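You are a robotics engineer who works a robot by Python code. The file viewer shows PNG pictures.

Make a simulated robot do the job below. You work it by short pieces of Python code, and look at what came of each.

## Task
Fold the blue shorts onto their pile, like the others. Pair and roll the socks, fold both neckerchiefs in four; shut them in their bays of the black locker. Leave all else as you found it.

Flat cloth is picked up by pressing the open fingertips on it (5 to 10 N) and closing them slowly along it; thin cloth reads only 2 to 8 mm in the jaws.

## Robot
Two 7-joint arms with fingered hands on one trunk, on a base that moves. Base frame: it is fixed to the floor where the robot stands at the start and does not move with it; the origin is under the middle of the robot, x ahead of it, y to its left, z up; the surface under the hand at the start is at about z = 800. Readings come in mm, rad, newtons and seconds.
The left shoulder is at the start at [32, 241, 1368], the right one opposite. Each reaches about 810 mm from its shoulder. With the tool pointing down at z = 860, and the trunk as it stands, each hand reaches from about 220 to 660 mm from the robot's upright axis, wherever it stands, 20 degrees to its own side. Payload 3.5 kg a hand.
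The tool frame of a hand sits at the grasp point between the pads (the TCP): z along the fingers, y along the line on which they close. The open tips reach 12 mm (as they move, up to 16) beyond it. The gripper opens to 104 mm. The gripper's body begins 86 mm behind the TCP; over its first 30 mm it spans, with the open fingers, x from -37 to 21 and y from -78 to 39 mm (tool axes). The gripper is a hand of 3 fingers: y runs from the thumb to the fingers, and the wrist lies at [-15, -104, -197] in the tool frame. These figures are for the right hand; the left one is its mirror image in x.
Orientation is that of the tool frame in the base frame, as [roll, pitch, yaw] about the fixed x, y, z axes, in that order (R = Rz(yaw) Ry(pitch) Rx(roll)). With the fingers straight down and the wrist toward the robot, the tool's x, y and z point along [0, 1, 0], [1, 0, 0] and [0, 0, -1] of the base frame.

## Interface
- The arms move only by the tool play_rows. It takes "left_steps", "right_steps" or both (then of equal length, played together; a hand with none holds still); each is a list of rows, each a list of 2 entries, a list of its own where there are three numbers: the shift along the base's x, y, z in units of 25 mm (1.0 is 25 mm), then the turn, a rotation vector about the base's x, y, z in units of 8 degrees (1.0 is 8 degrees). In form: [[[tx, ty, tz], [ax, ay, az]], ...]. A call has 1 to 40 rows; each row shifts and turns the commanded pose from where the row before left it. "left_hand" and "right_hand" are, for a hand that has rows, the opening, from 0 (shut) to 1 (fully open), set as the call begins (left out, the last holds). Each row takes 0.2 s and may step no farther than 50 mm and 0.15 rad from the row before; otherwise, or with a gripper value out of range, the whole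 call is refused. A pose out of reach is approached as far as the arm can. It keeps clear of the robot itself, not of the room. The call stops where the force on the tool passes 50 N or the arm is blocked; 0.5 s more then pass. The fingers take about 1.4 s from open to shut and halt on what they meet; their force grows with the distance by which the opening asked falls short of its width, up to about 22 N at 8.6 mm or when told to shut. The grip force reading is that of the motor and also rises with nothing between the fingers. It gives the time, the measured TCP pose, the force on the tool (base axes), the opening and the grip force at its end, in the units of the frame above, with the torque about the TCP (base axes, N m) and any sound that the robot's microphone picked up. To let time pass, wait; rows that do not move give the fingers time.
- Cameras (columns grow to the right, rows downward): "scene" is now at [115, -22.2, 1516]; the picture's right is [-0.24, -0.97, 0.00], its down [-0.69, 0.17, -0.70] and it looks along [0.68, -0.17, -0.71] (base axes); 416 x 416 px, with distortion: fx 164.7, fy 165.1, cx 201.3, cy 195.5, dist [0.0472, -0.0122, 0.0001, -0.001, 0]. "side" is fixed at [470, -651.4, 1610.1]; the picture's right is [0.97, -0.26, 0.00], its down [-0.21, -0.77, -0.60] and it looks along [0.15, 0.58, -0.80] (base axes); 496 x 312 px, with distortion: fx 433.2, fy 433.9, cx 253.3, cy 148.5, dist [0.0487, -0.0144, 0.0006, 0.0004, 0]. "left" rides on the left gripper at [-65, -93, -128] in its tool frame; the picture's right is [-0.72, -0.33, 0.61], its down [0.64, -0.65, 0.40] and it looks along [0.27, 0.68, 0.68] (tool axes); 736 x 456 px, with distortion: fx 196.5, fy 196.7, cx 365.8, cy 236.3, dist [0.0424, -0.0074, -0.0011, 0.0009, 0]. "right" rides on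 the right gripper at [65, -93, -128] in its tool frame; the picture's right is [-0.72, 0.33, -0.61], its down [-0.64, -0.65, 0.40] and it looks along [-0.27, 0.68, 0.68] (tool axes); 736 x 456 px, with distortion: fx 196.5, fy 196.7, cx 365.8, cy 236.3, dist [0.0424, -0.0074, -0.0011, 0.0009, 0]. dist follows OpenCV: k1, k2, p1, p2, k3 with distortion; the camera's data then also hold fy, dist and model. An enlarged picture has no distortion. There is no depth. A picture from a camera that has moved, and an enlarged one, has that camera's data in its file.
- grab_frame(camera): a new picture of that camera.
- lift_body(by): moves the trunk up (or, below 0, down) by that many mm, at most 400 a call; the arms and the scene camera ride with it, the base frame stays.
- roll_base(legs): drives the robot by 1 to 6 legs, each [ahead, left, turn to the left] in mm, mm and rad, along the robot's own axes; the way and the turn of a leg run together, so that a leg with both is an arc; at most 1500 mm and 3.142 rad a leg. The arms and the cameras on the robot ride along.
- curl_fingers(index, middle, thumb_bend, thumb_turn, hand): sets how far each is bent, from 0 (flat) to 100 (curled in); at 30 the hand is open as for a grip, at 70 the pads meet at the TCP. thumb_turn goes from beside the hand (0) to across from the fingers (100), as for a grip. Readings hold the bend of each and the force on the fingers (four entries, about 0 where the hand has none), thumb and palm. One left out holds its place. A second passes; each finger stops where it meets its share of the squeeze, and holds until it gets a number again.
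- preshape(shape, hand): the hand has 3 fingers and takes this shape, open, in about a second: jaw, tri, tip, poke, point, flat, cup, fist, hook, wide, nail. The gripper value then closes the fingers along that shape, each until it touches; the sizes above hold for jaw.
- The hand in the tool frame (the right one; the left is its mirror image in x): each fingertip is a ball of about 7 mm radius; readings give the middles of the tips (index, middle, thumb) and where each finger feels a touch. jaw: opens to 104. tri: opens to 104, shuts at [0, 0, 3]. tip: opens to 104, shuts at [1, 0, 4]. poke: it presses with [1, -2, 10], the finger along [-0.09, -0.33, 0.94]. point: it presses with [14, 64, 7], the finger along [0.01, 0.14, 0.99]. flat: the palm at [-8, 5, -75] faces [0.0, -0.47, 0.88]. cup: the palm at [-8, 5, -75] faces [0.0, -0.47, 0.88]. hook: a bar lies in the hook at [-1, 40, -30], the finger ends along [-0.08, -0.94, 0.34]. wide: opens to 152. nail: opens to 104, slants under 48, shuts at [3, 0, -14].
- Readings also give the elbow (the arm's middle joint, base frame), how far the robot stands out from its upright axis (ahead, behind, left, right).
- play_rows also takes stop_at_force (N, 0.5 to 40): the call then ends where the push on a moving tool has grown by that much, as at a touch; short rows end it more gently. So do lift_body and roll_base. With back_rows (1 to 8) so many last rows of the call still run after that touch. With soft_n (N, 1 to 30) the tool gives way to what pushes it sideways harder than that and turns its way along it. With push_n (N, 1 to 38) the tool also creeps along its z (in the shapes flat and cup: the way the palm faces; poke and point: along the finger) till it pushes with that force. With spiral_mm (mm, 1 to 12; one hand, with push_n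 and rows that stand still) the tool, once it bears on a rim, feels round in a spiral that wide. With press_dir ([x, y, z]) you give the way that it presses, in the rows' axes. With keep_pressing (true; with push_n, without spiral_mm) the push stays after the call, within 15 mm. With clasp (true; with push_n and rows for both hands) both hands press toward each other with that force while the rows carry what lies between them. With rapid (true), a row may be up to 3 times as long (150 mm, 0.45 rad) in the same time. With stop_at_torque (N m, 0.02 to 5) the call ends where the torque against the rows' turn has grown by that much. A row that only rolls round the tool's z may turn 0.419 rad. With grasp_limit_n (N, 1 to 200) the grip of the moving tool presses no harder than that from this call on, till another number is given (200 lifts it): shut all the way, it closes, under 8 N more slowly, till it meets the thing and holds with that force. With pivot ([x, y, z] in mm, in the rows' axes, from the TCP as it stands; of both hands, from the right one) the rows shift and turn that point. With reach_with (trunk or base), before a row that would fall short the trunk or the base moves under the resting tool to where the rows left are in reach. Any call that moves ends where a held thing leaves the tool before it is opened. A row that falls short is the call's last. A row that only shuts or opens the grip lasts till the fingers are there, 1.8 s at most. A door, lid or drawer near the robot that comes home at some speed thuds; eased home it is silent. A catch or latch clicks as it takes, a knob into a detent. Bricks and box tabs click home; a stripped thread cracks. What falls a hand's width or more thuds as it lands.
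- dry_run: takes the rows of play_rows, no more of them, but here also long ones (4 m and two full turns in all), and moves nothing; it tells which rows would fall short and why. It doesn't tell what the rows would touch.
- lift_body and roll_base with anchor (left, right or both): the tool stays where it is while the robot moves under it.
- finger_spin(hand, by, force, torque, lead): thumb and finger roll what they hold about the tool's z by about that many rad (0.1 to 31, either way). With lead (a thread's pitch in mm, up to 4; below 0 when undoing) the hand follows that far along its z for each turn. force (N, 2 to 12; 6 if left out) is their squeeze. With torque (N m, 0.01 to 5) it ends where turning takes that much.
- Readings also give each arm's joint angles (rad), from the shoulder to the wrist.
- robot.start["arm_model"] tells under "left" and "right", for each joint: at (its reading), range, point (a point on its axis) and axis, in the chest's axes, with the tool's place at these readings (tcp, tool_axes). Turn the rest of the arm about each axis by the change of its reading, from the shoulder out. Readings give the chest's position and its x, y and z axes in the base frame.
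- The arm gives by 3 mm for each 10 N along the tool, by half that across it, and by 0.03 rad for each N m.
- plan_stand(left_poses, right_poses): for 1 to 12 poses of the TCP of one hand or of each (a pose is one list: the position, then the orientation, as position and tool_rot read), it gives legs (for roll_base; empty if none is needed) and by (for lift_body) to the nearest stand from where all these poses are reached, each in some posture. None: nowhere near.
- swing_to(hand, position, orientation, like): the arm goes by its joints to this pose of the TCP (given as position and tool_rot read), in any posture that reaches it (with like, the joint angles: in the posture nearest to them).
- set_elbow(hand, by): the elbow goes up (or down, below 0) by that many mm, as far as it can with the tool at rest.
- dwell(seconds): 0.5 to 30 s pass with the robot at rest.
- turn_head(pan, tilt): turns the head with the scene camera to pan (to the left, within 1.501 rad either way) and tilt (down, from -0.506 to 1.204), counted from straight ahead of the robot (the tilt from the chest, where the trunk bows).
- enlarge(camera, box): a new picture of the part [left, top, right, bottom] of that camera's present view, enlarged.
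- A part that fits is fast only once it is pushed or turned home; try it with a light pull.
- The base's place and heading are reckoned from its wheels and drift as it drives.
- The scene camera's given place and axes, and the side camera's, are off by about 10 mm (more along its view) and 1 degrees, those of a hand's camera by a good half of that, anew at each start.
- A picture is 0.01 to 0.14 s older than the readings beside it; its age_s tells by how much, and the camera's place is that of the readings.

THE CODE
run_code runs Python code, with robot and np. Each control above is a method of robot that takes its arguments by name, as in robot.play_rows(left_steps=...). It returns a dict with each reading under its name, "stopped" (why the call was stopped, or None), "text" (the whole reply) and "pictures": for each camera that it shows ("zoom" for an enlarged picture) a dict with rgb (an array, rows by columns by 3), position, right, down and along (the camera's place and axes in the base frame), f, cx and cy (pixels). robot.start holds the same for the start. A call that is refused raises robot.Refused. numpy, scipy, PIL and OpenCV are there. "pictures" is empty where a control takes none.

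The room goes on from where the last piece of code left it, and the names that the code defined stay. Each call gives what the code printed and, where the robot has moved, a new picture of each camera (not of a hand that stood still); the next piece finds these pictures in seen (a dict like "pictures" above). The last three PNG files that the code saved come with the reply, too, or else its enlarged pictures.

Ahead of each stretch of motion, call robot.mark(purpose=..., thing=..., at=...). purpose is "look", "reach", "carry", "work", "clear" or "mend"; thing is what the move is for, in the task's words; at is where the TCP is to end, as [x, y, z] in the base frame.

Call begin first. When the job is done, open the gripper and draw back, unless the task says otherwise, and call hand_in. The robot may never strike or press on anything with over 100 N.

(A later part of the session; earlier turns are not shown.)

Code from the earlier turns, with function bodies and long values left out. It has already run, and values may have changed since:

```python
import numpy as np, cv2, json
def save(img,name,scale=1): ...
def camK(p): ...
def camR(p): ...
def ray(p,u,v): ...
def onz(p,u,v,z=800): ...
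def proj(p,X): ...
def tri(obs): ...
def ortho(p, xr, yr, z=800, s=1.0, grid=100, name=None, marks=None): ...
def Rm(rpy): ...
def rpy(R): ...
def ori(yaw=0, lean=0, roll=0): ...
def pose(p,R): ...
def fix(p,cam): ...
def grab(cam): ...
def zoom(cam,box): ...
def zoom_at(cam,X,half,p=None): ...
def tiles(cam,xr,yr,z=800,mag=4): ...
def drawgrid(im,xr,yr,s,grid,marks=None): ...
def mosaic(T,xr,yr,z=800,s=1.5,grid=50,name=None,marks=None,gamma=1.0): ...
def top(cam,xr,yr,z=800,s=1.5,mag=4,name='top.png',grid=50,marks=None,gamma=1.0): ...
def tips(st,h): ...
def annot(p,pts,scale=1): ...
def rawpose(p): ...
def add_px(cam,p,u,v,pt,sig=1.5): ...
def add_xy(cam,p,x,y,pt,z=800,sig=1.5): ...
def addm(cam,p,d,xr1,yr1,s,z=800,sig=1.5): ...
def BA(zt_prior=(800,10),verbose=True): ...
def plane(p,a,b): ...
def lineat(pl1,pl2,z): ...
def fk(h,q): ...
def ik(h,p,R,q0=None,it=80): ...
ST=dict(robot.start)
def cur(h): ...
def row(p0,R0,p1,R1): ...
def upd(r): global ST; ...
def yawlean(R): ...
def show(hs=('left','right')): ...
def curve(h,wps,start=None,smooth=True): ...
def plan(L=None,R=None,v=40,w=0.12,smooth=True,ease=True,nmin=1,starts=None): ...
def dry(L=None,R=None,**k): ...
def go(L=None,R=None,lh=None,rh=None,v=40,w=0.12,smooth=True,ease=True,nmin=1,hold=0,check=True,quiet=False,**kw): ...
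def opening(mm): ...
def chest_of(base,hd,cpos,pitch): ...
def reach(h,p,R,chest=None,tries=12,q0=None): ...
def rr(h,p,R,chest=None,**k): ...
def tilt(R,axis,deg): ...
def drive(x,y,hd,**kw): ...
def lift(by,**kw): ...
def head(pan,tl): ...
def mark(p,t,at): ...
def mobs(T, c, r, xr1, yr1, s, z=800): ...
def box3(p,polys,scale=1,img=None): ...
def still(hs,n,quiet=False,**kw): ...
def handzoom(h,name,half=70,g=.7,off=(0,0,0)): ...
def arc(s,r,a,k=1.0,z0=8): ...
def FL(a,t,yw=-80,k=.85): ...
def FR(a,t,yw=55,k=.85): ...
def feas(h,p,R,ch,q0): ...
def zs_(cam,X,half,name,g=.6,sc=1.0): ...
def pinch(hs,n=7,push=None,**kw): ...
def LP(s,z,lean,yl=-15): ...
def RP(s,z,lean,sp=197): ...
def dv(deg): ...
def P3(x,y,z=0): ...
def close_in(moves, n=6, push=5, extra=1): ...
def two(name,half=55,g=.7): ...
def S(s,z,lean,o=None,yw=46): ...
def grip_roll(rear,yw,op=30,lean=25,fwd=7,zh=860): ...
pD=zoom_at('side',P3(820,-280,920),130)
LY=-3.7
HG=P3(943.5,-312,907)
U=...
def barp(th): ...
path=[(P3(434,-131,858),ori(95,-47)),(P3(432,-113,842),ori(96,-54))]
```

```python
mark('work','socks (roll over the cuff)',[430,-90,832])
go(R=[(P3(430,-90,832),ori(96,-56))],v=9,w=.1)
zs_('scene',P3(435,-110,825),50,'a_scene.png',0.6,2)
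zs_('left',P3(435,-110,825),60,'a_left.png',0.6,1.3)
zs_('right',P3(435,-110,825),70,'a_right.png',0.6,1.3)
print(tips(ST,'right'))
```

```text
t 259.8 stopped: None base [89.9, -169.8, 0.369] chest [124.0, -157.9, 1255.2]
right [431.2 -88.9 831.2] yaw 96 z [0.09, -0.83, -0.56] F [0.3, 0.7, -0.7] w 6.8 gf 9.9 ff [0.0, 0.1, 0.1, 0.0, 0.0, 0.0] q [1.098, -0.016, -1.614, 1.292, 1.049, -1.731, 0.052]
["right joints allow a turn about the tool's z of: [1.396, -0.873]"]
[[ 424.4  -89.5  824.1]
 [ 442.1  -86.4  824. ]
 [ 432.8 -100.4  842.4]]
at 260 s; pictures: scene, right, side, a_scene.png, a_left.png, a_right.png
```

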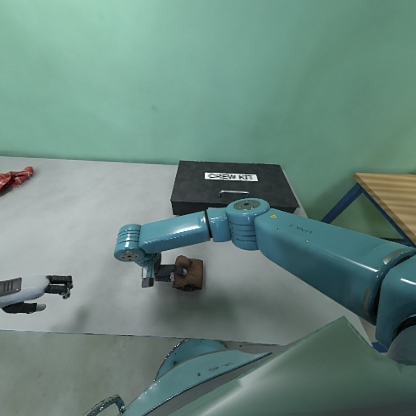

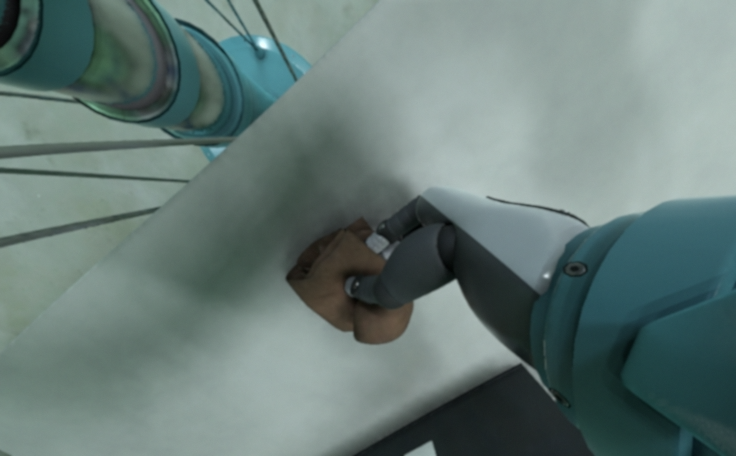

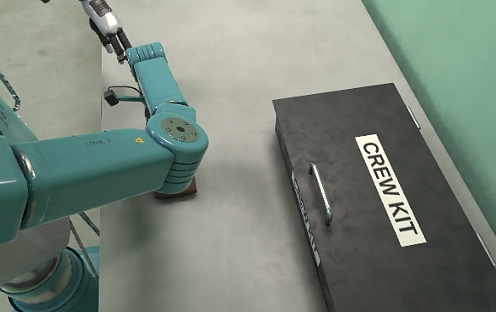

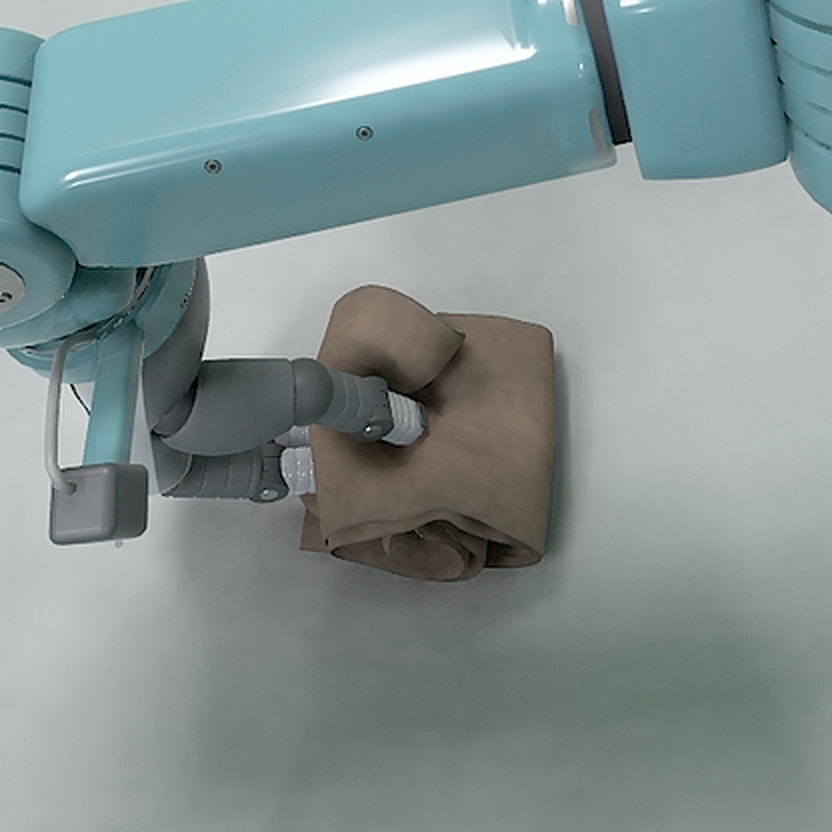

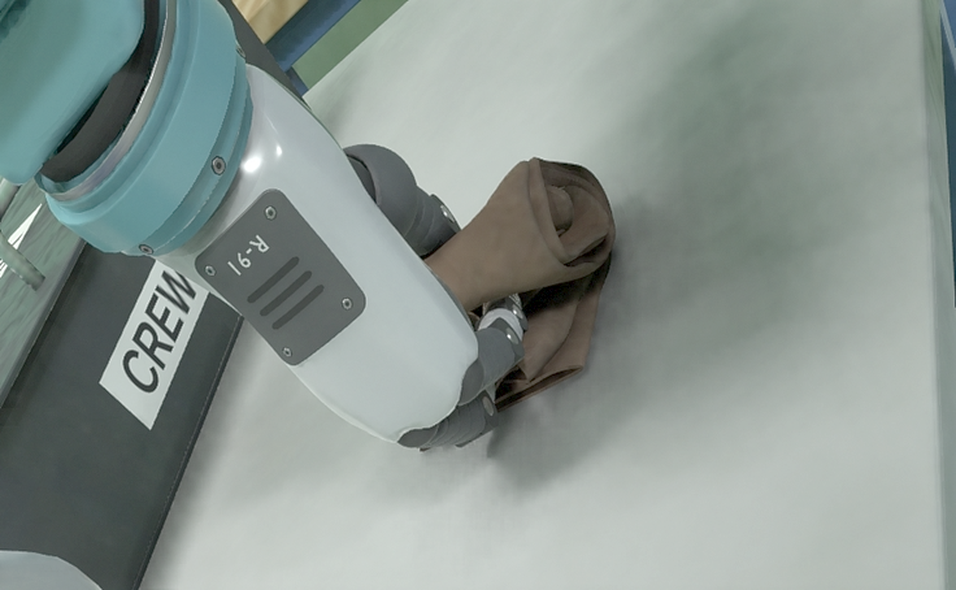

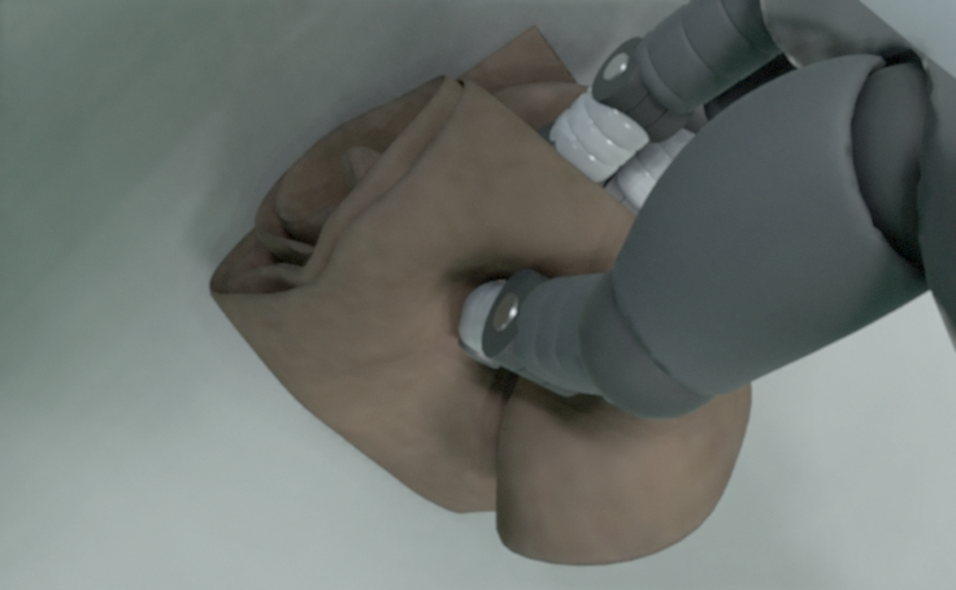

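```python
mark('clear','socks',[445,-45,900])
go(R=[(P3(430,-86,835),ori(96,-56))],rh=opening(22),v=3,nmin=2,quiet=True,grasp_limit_n=200)
go(R=[(P3(428,-62,838),ori(96,-54)),(P3(430,-42,856),ori(95,-44)),(P3(445,-45,905),ori(88,-22))],v=16,w=.12)
zs_('scene',P3(435,-115,825),45,'a_scene.png',0.6,2)
zs_('left',P3(435,-115,825),55,'a_left.png',0.6,1.3)
zs_('right',P3(435,-115,820),60,'a_right.png',0.6,1.3)
```

```text
t 263.4 stopped: None base [89.9, -169.8, 0.369] chest [124.0, -158.0, 1255.3]
right [446.6 -46.3 905. ] yaw 88 z [-0.02, -0.38, -0.93] F [0.0, 0.4, 0.3] w 20.4 gf 0.1 ff [0.0, 0.0, 0.0, 0.1, 0.0, 0.0] q [1.103, 0.311, -1.353, 1.805, 1.007, -1.457, 0.223]
["right joints allow a turn about the tool's z of: [2.269, -1.92]"]
at 264 s; pictures: scene, right, side, a_scene.png, a_left.png, a_right.png
```

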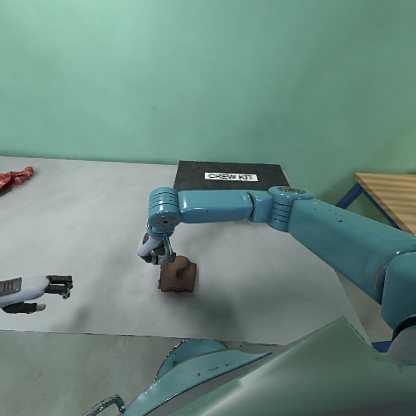

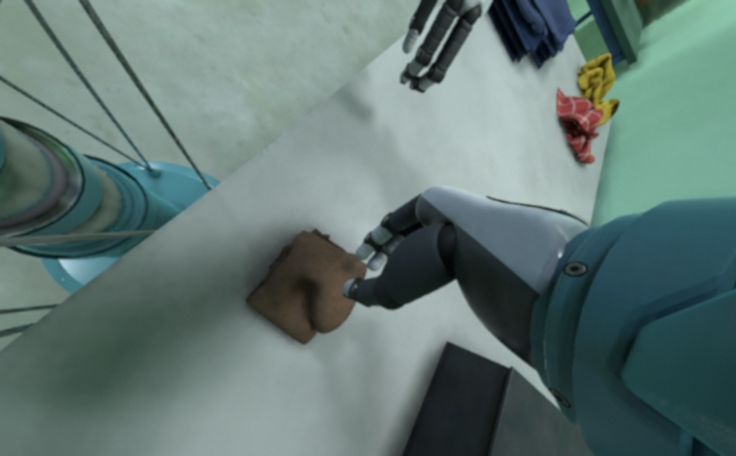

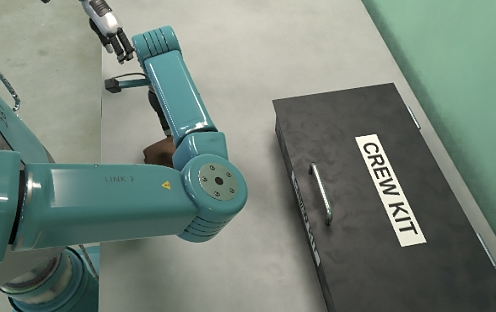

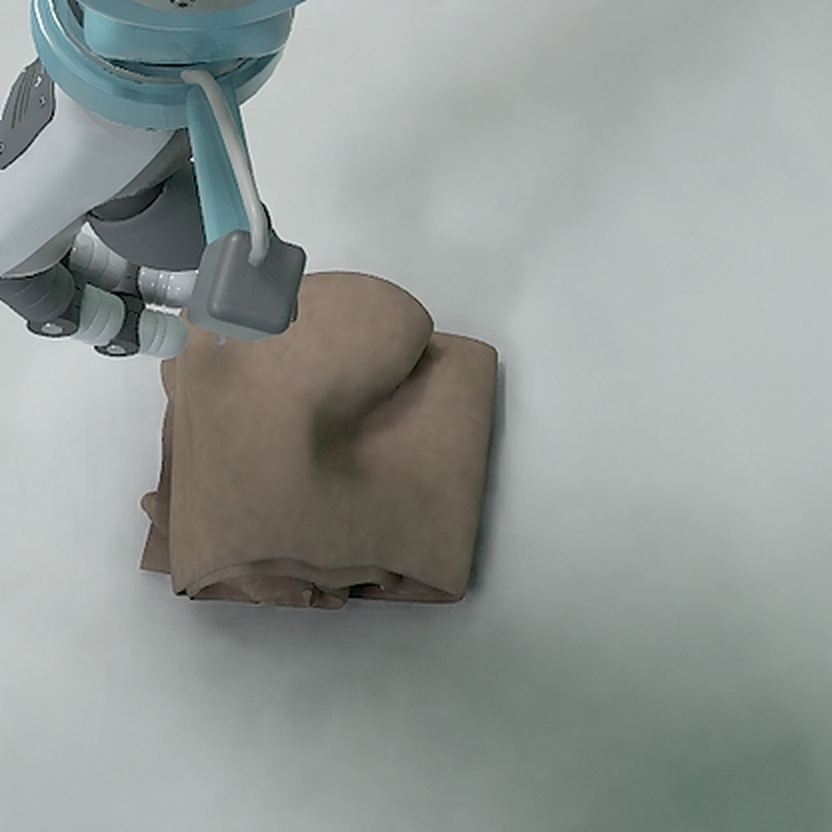

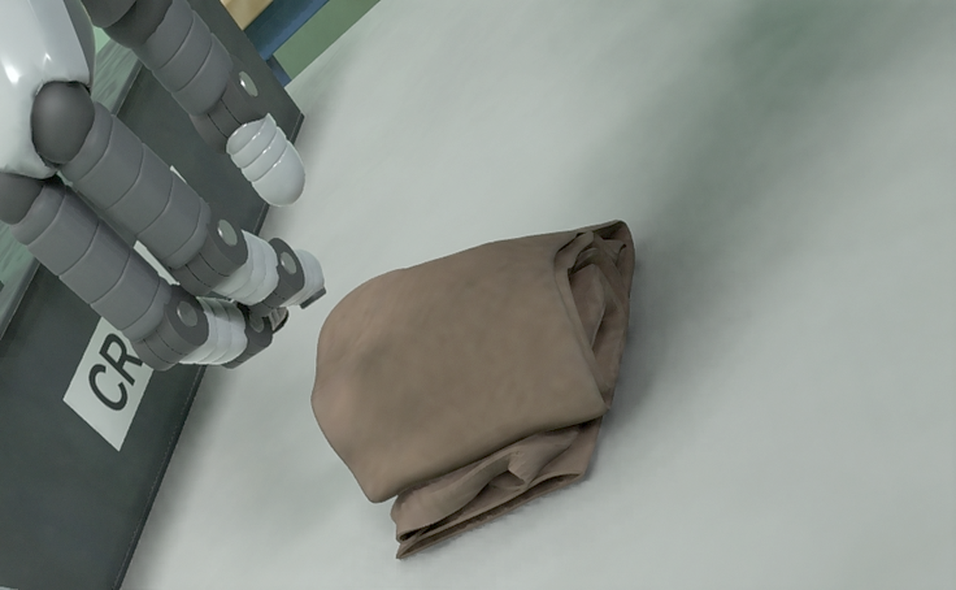

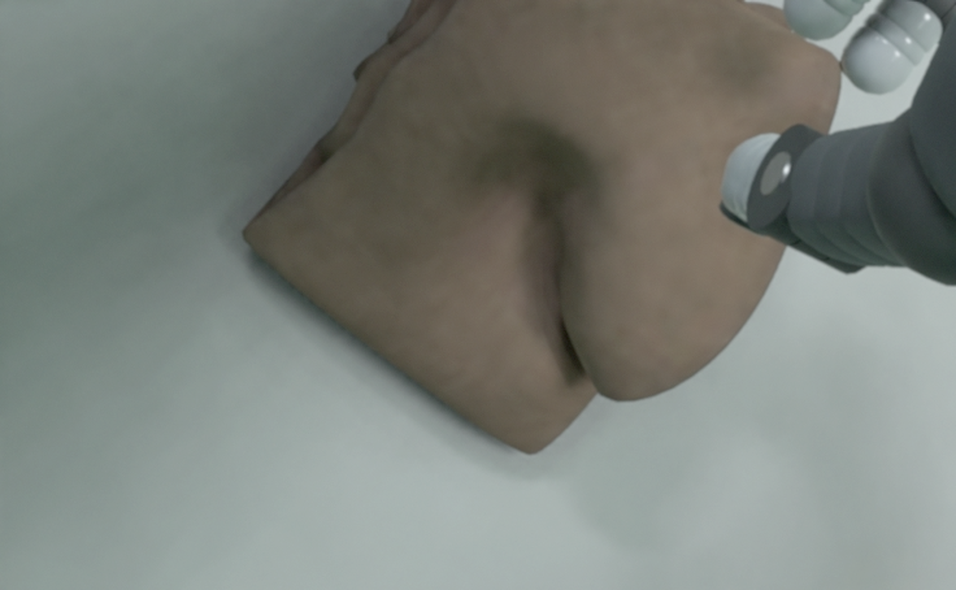

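```python
mark('reach','locker lid handle',[665,-290,1000])
go(R=[(P3(520,-130,975),ori(50,0)),(P3(662,-288,1003),ori(LY,24))],rh=opening(44),v=40,w=.14)
pS=zoom_at('scene',P3(700,-290,930),45); save(pS['rgb'],'a_scene.png',2)
pL=zoom_at('left',P3(700,-290,930),40); save(pL['rgb'],'a_left.png',1.3)
pR=zoom_at('right',P3(700,-290,930),120); save(pR['rgb'],'a_right.png',1.3)
```

```text
t 267.5 stopped: None base [89.9, -169.8, 0.369] chest [124.1, -158.1, 1255.1]
right [ 660.8 -286.9 1001.5] yaw -4 z [0.41, -0.03, -0.91] F [0.0, -0.2, 0.2] w 40.4 gf 0.1 ff [0.1, 0.0, 0.0, 0.1, 0.0, 0.0] q [0.747, 1.037, -0.977, 2.299, 0.031, -1.585, 1.468]
["right joints allow a turn about the tool's z of: [0.524, -4.712]"]
at 268 s; pictures: scene, right, side, a_scene.png, a_left.png, a_right.png
```

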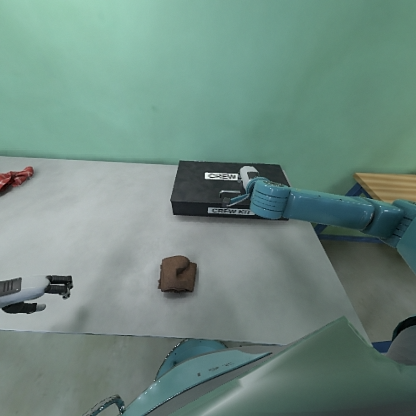

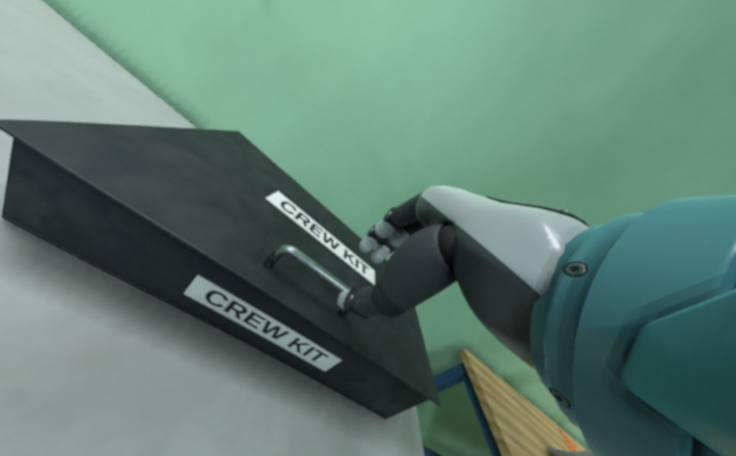

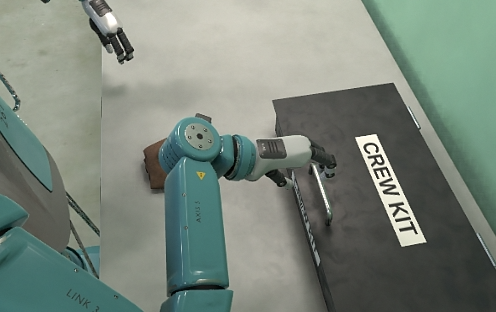

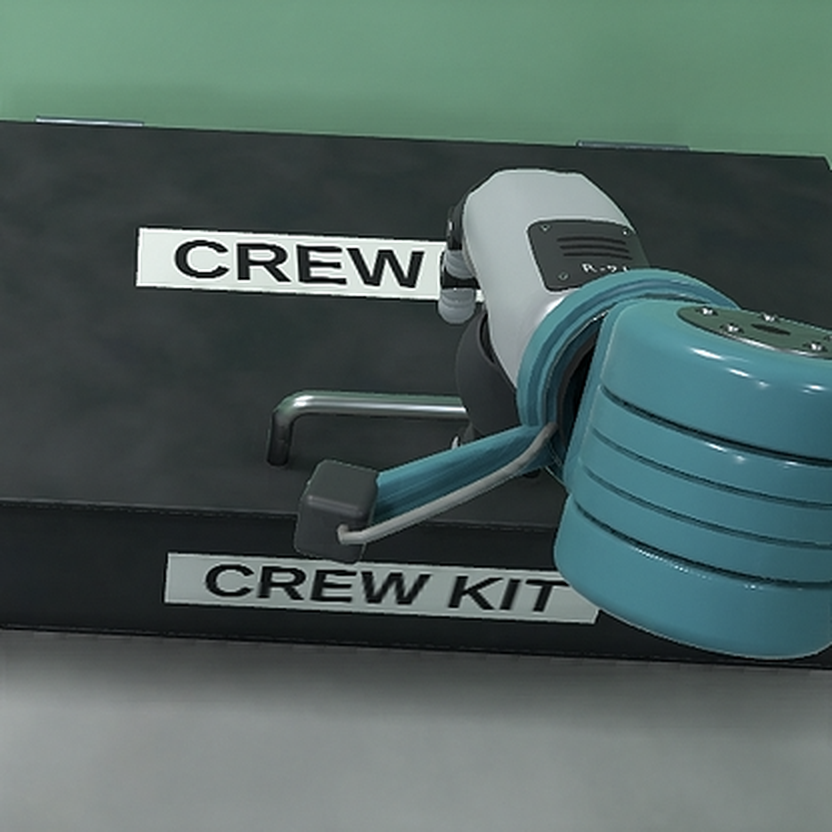

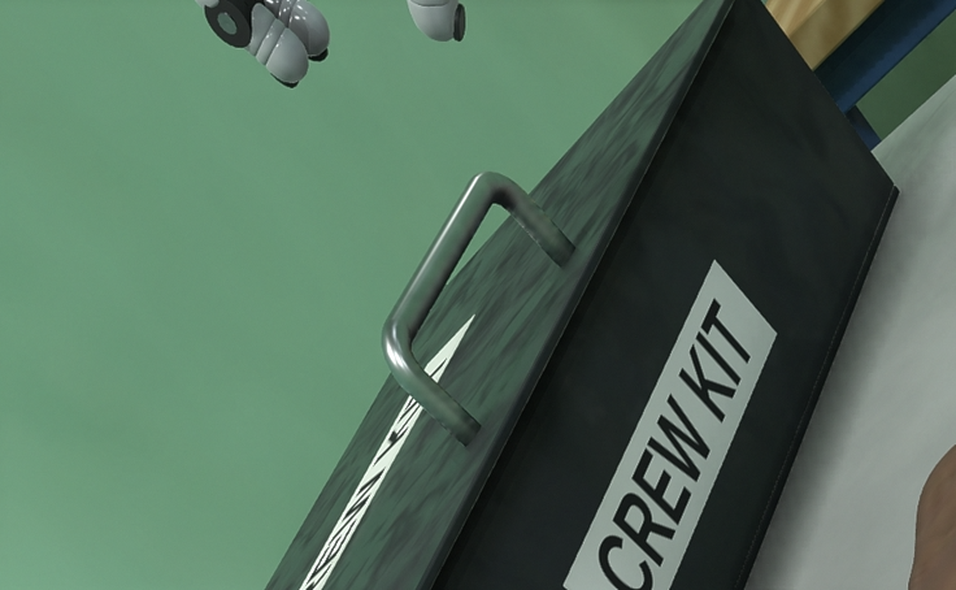

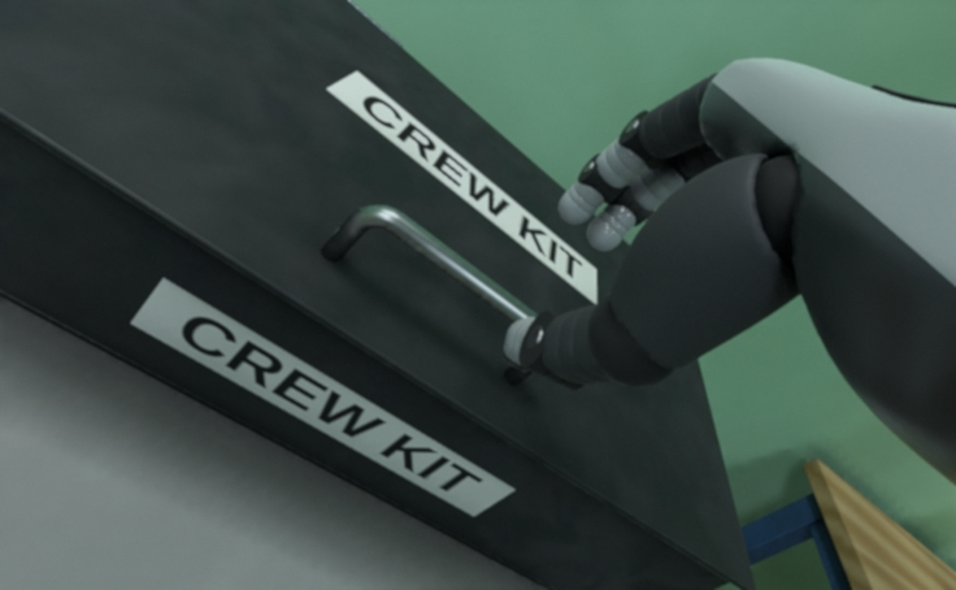

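```python
s=2;l=1.3
print('footL',tri([(pS,277/s,460/s),(pL,473/l,436/l),(pR,332/l,253/l)]))
print('footR',tri([(pL,568/l,259/l),(pR,513/l,376/l)]))
print('cornerL',tri([(pS,289/s,407/s),(pL,396/l,342/l),(pR,376/l,215/l)]))
print('lab TL',tri([(pS,168/s,553/s),(pR,164/l,278/l)]),'lab TR',tri([(pL,716/l,260/l),(pR,515/l,490/l)]),'lab BR',tri([(pS,596/s,623/s),(pL,776/l,334/l),(pR,474/l,516/l)]))
for X in (barp(0),barp(0)+P3(3,50,0),barp(0)-P3(3,50,0)):
    print(np.array(proj(pS,X))*s,np.array(proj(pL,X))*l,np.array(proj(pR,X))*l)
```

```text
footL (array([ 697.2, -228.8,  908.3]), [3.9, 2.1, 1.9])
footR (array([ 692.8, -334.7,  909.6]), [0.6, 0.6])
cornerL (array([ 692.7, -230.8,  943.7]), [2.5, 1.6, 1.0])
lab TL (array([ 668.8, -184.4,  877.1]), [2.1, 2.1]) lab TR (array([ 669.7, -376.9,  866.2]), [1.4, 1.4]) lab BR (array([ 671.9, -382.1,  828.1]), [4.0, 1.5, 3.8])
[[439.5 407.4]] [[462.9 238.3]] [[495.6 300.9]]
[[319.3 400.4]] [[413.2 322.5]] [[408.  234.9]]
[[560.2 414.3]] [[509.1 160. ]] [[573.3 359.6]]
at 268 s; pictures: none, as the robot has not moved
```

```python
HG=P3(943,-302,908)
def lidpose(th,lean,dep=5):
    R=ori(LY,lean); return (barp(th)+R[:,2]*dep,R)
mark('reach','locker lid handle',list(np.round(lidpose(0,24)[0])))
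go(R=[lidpose(0,24)],v=22,stop_at_force=8)
still(['right'],4,right_hand=0.0)
print(tips(ST,'right'),ST.get('right_touch'))
zs_('right',barp(0),80,'a_right.png',0.6,1.3)
zs_('left',barp(0),35,'a_left.png',0.6,1.3)
```

```text
t 270.7 stopped: None base [89.9, -169.8, 0.369] chest [124.1, -158.1, 1255.1]
right [ 692.5 -286.4  940.6] yaw -4 z [0.41, -0.03, -0.91] F [-0.2, -0.6, 1.0] w 40.4 gf 0.0 ff [0.0, 0.1, 0.1, 0.0, 0.0, 0.1] q [0.681, 0.972, -1.016, 2.066, -0.08, -1.388, 1.504]
["right joints allow a turn about the tool's z of: [3.491, -1.222]"]
t 273.3 stopped: None base [89.9, -169.8, 0.369] chest [124.2, -156.3, 1255.1]
right [ 694.7 -287.1  938.7] yaw -4 z [0.41, -0.03, -0.91] F [2.5, -1.1, -0.6] w 7.3 gf 22.1 ff [13.2, 5.6, 0.1, 0.1, 16.7, 0.0] q [0.681, 0.969, -1.016, 2.059, -0.08, -1.386, 1.504]
["right joints allow a turn about the tool's z of: [3.491, -1.222]"]
[[ 707.7 -281.5  939.9]
 [ 709.4 -298.1  941.6]
 [ 692.6 -286.   935.3]] [[7.3, 9.4, 0.5], [-10.8, 10.2, 0.5], [0.7, 1.0, -0.5]]
at 273 s; pictures: scene, right, side, a_right.png, a_left.png
```

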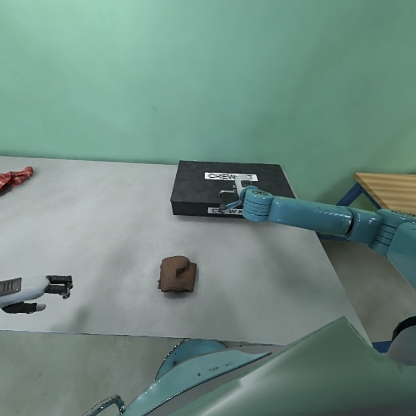

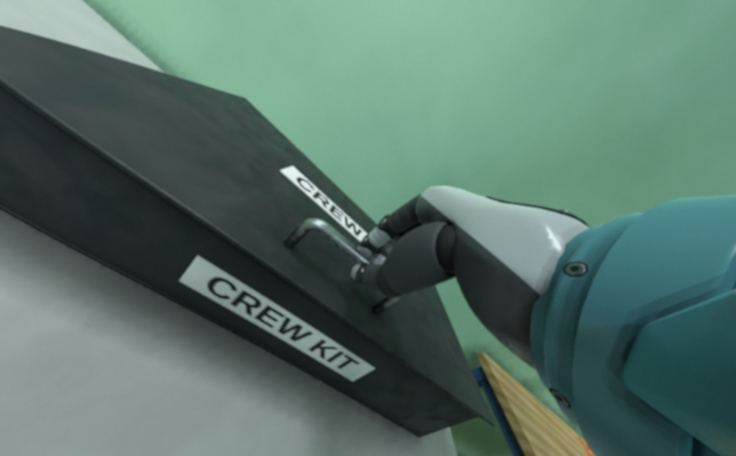

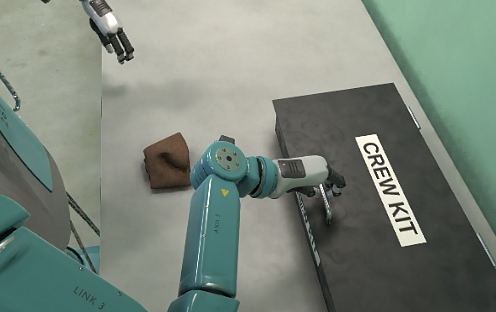

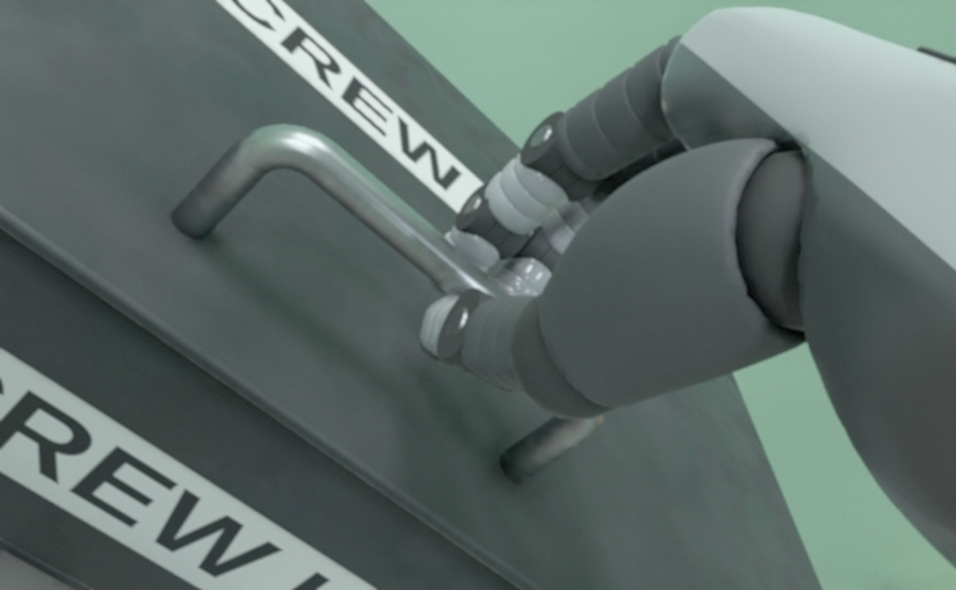

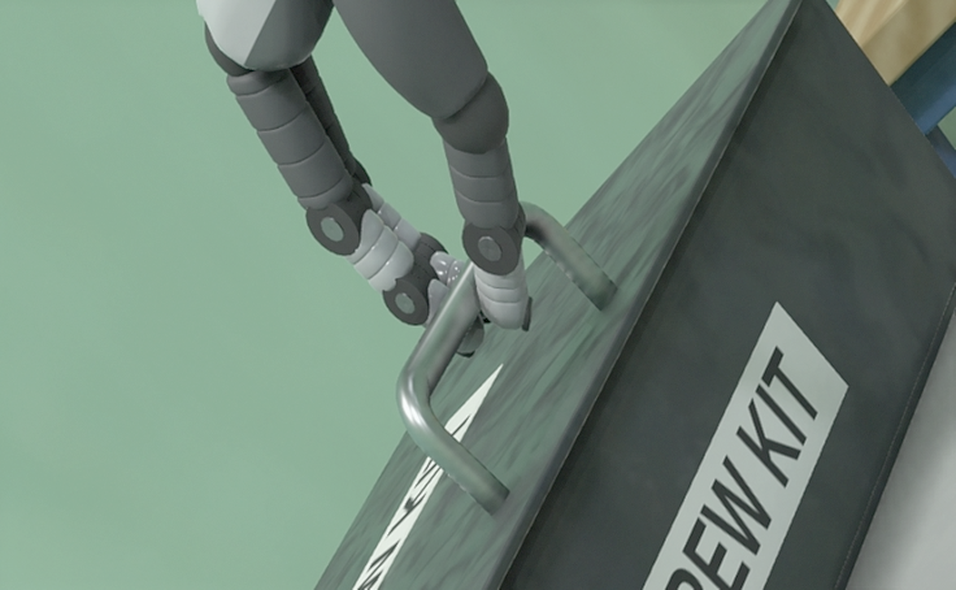

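```python
HG=P3(949,-303.5,907)
BT=np.array([0,4.5,-2.5])
def lidpose(th,lean):
    R=ori(LY,lean); return (barp(th)-R@BT,R)
print(lidpose(0,24)[0])
mark('work','locker lid (open)',list(np.round(lidpose(40,18)[0])))
r=go(R=[lidpose(t,24-6*t/40) for t in (8,16,24,32,40)],v=22,hold=3)
print(ST.get('right_mean force'),ST.get('right_touch'))
zs_('right',barp(40),80,'a_right.png',0.6,1.3)
zs_('scene',P3(800,-290,900),75,'a_scene.png',0.6,2)
```

```text
[ 695.  -287.1  938.7]
t 276.0 stopped: None base [89.9, -169.8, 0.369] chest [126.8, -157.9, 1253.2]
right [ 777.3 -290.8 1089.7] yaw -3 z [0.29, -0.02, -0.96] F [5.5, -0.2, -11.8] w 7.1 gf 22.0 ff [14.4, 6.0, 0.0, 0.0, 15.2, 0.1] q [1.119, 0.925, -0.857, 1.848, 0.463, -1.473, 1.08]
["right joints allow a turn about the tool's z of: [2.443, -2.618]"]
[4.32, 0.28, -12.44] [[6.9, 9.9, -1.0], [-9.9, 10.5, 0.1], [1.0, 2.0, -2.4]]
at 276 s; pictures: scene, right, side, a_right.png, a_scene.png
```

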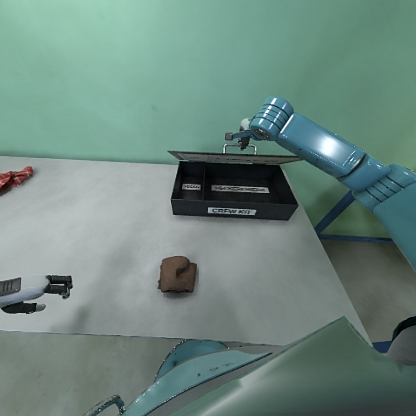

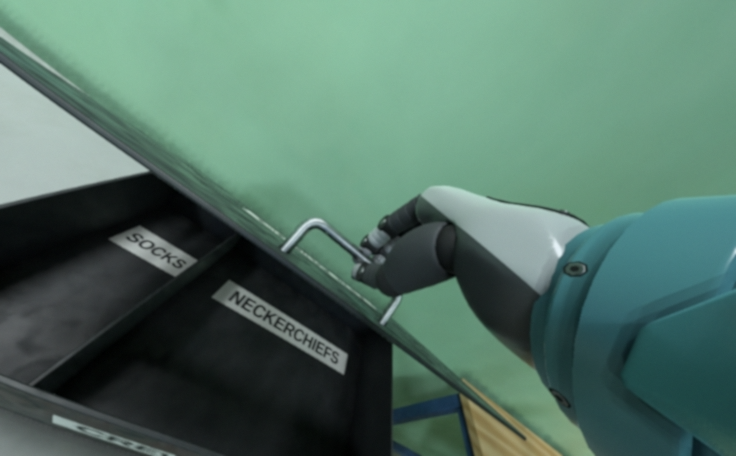

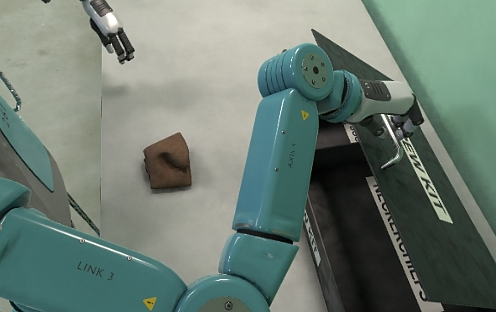

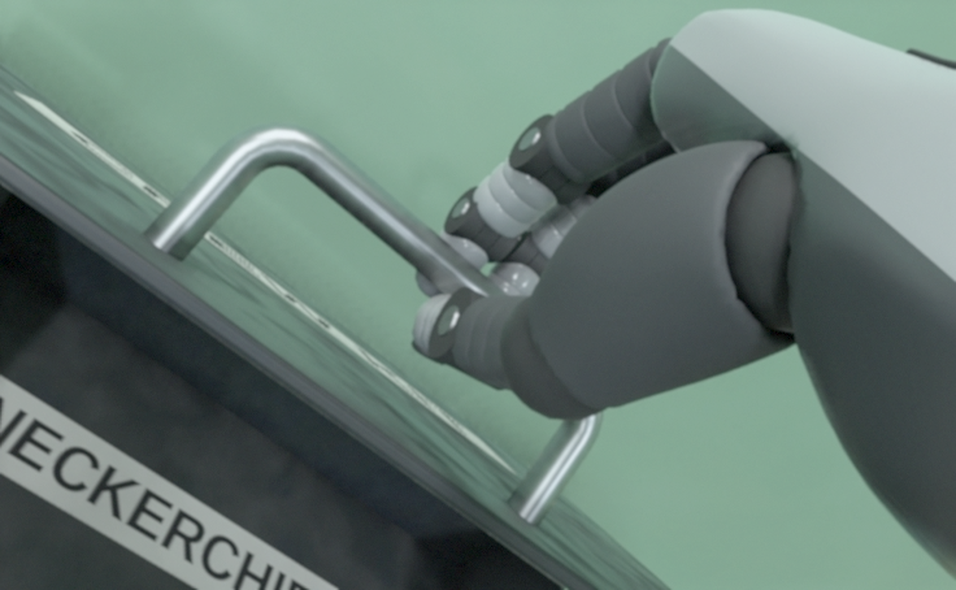

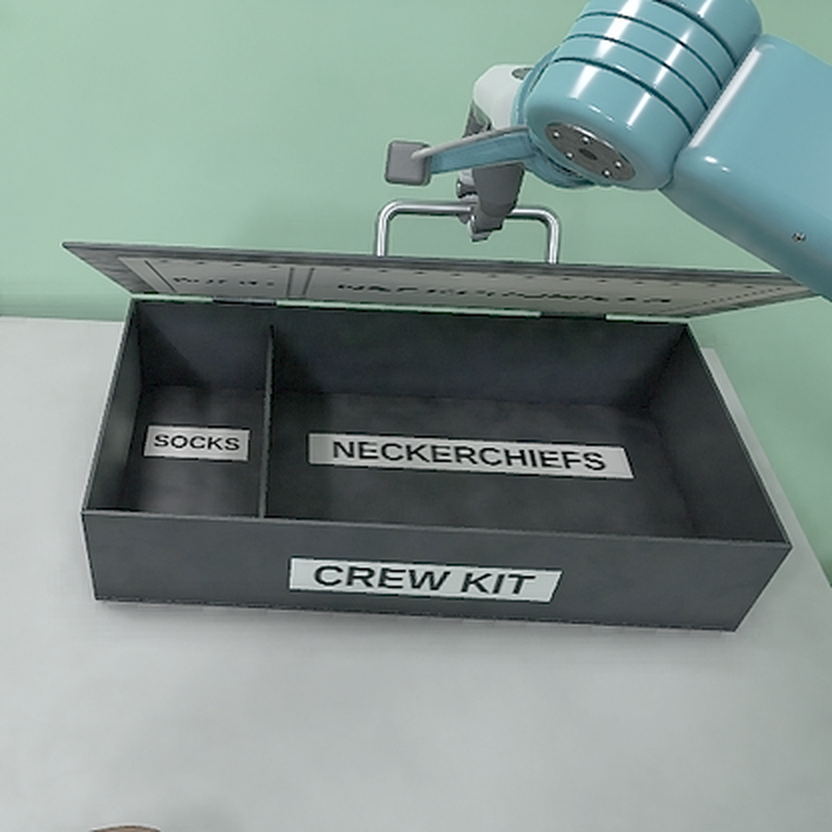

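```python
def barp(th,rad=254): 
    a=np.radians(th+8.1); return HG-U*rad*np.cos(a)+P3(0,0,rad*np.sin(a))
def lidpose(th,lean,rad=250):
    R=ori(LY,lean); return (barp(th,rad)-R@BT,R)
def lidF(th):
    a=np.radians(th+8.1); F=np.array(ST.get('right_mean force'))
    return 'tang %.1f rad %.1f'%(F@(U*np.sin(a)+P3(0,0,np.cos(a))),F@(-U*np.cos(a)+P3(0,0,np.sin(a))))
mark('work','locker lid (open)',list(np.round(lidpose(70,12)[0])))
r=go(R=[lidpose(47,17,250),lidpose(55,15,249),lidpose(62,14,249),lidpose(70,12,249)],v=22,hold=3)
print(lidF(70),ST.get('right_touch'))
zs_('right',barp(70),80,'a_right.png',0.6,1.3)
zs_('scene',P3(900,-290,1000),65,'a_scene.png',0.6,2)
zs_('left',P3(900,-290,1050),70,'a_left.png',0.6,1.3)
```

```text
t 278.3 stopped: None base [89.9, -169.8, 0.369] chest [127.3, -158.0, 1253.3]
right [ 890.4 -296.5 1145.7] yaw -4 z [0.2, -0.01, -0.98] F [-0.3, 4.3, -15.0] w 6.7 gf 22.4 ff [14.4, 4.2, 0.1, 0.1, 15.1, 0.0] q [1.445, 0.642, -0.838, 1.089, 0.576, -1.314, 0.654]
["right joints allow a turn about the tool's z of: [0.873, -1.047]"]
tang -2.8 rad -14.5 [[7.2, 8.7, -3.8], [-9.7, 7.6, -1.3], [1.8, 1.7, -4.5]]
at 278 s; pictures: scene, right, side, a_right.png, a_scene.png, a_left.png
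```

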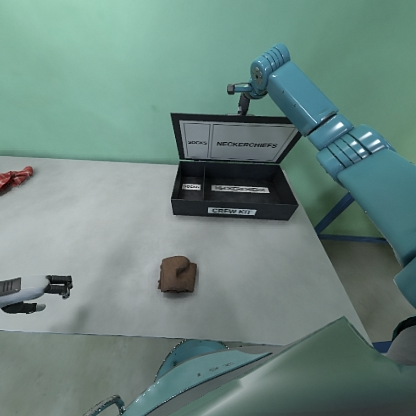

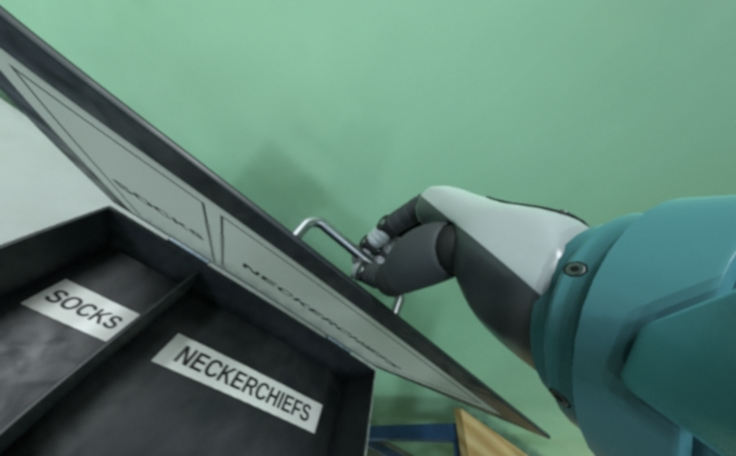

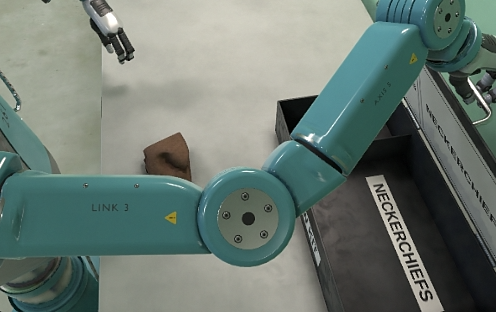

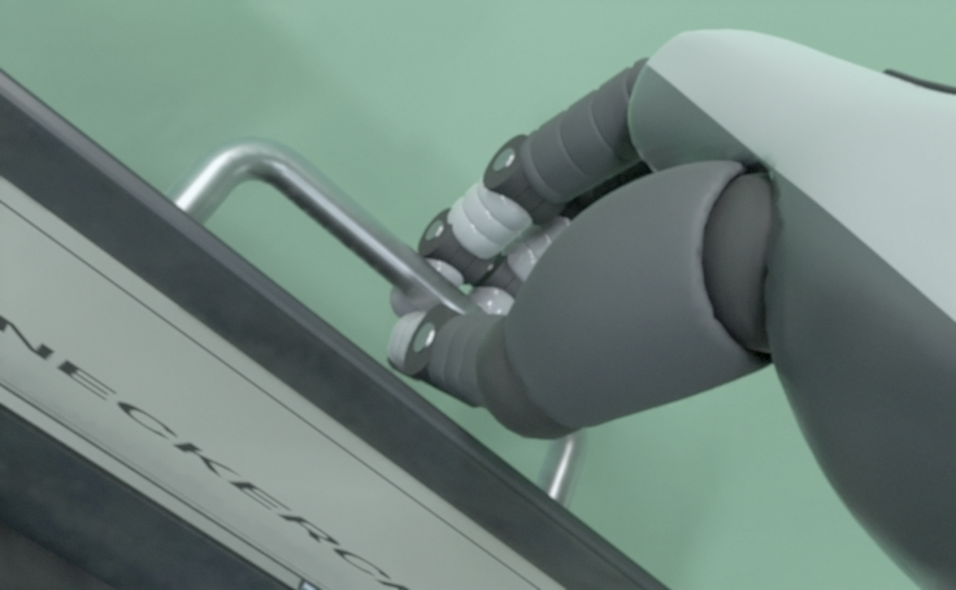

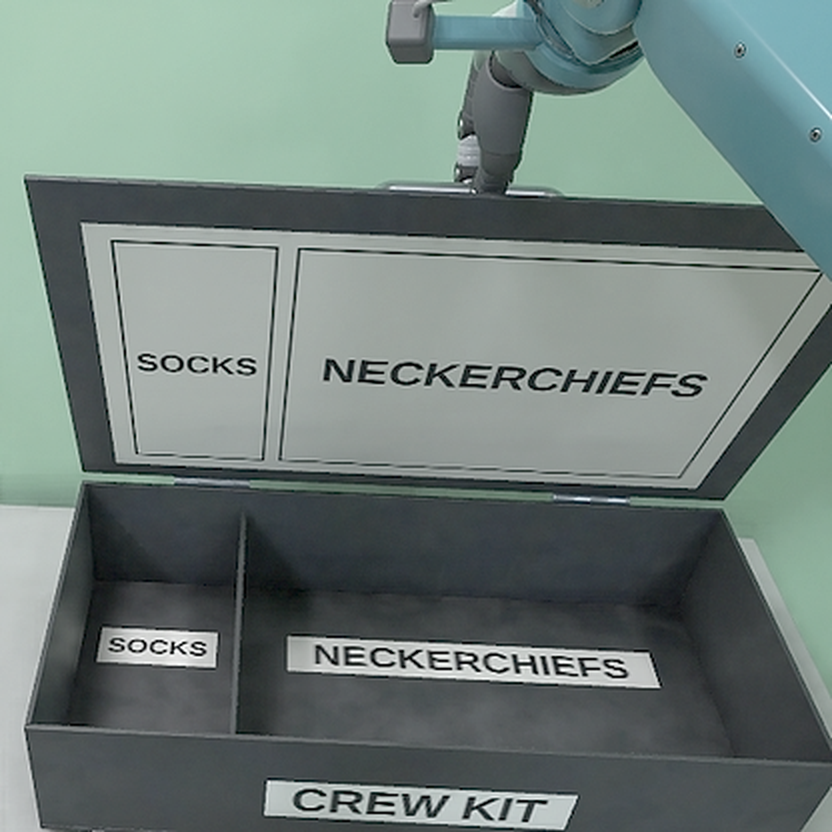

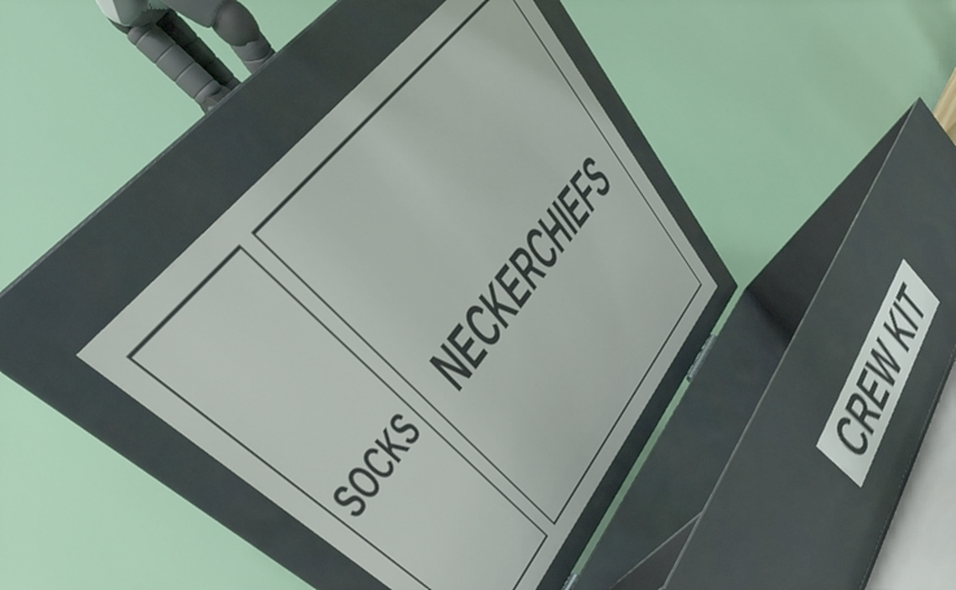

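```python
pS=zoom('scene',[270,160,416,306]); save(pS['rgb'],'a_scene.png',2)
pD=zoom('side',[330,0,496,104]); save(pD['rgb'],'a_side.png',2)
pR=zoom('right',[330,330,534,456]); save(pR['rgb'],'a_right.png',1.3)
```

```text
at 278 s; pictures: a_scene.png, a_side.png, a_right.png
```

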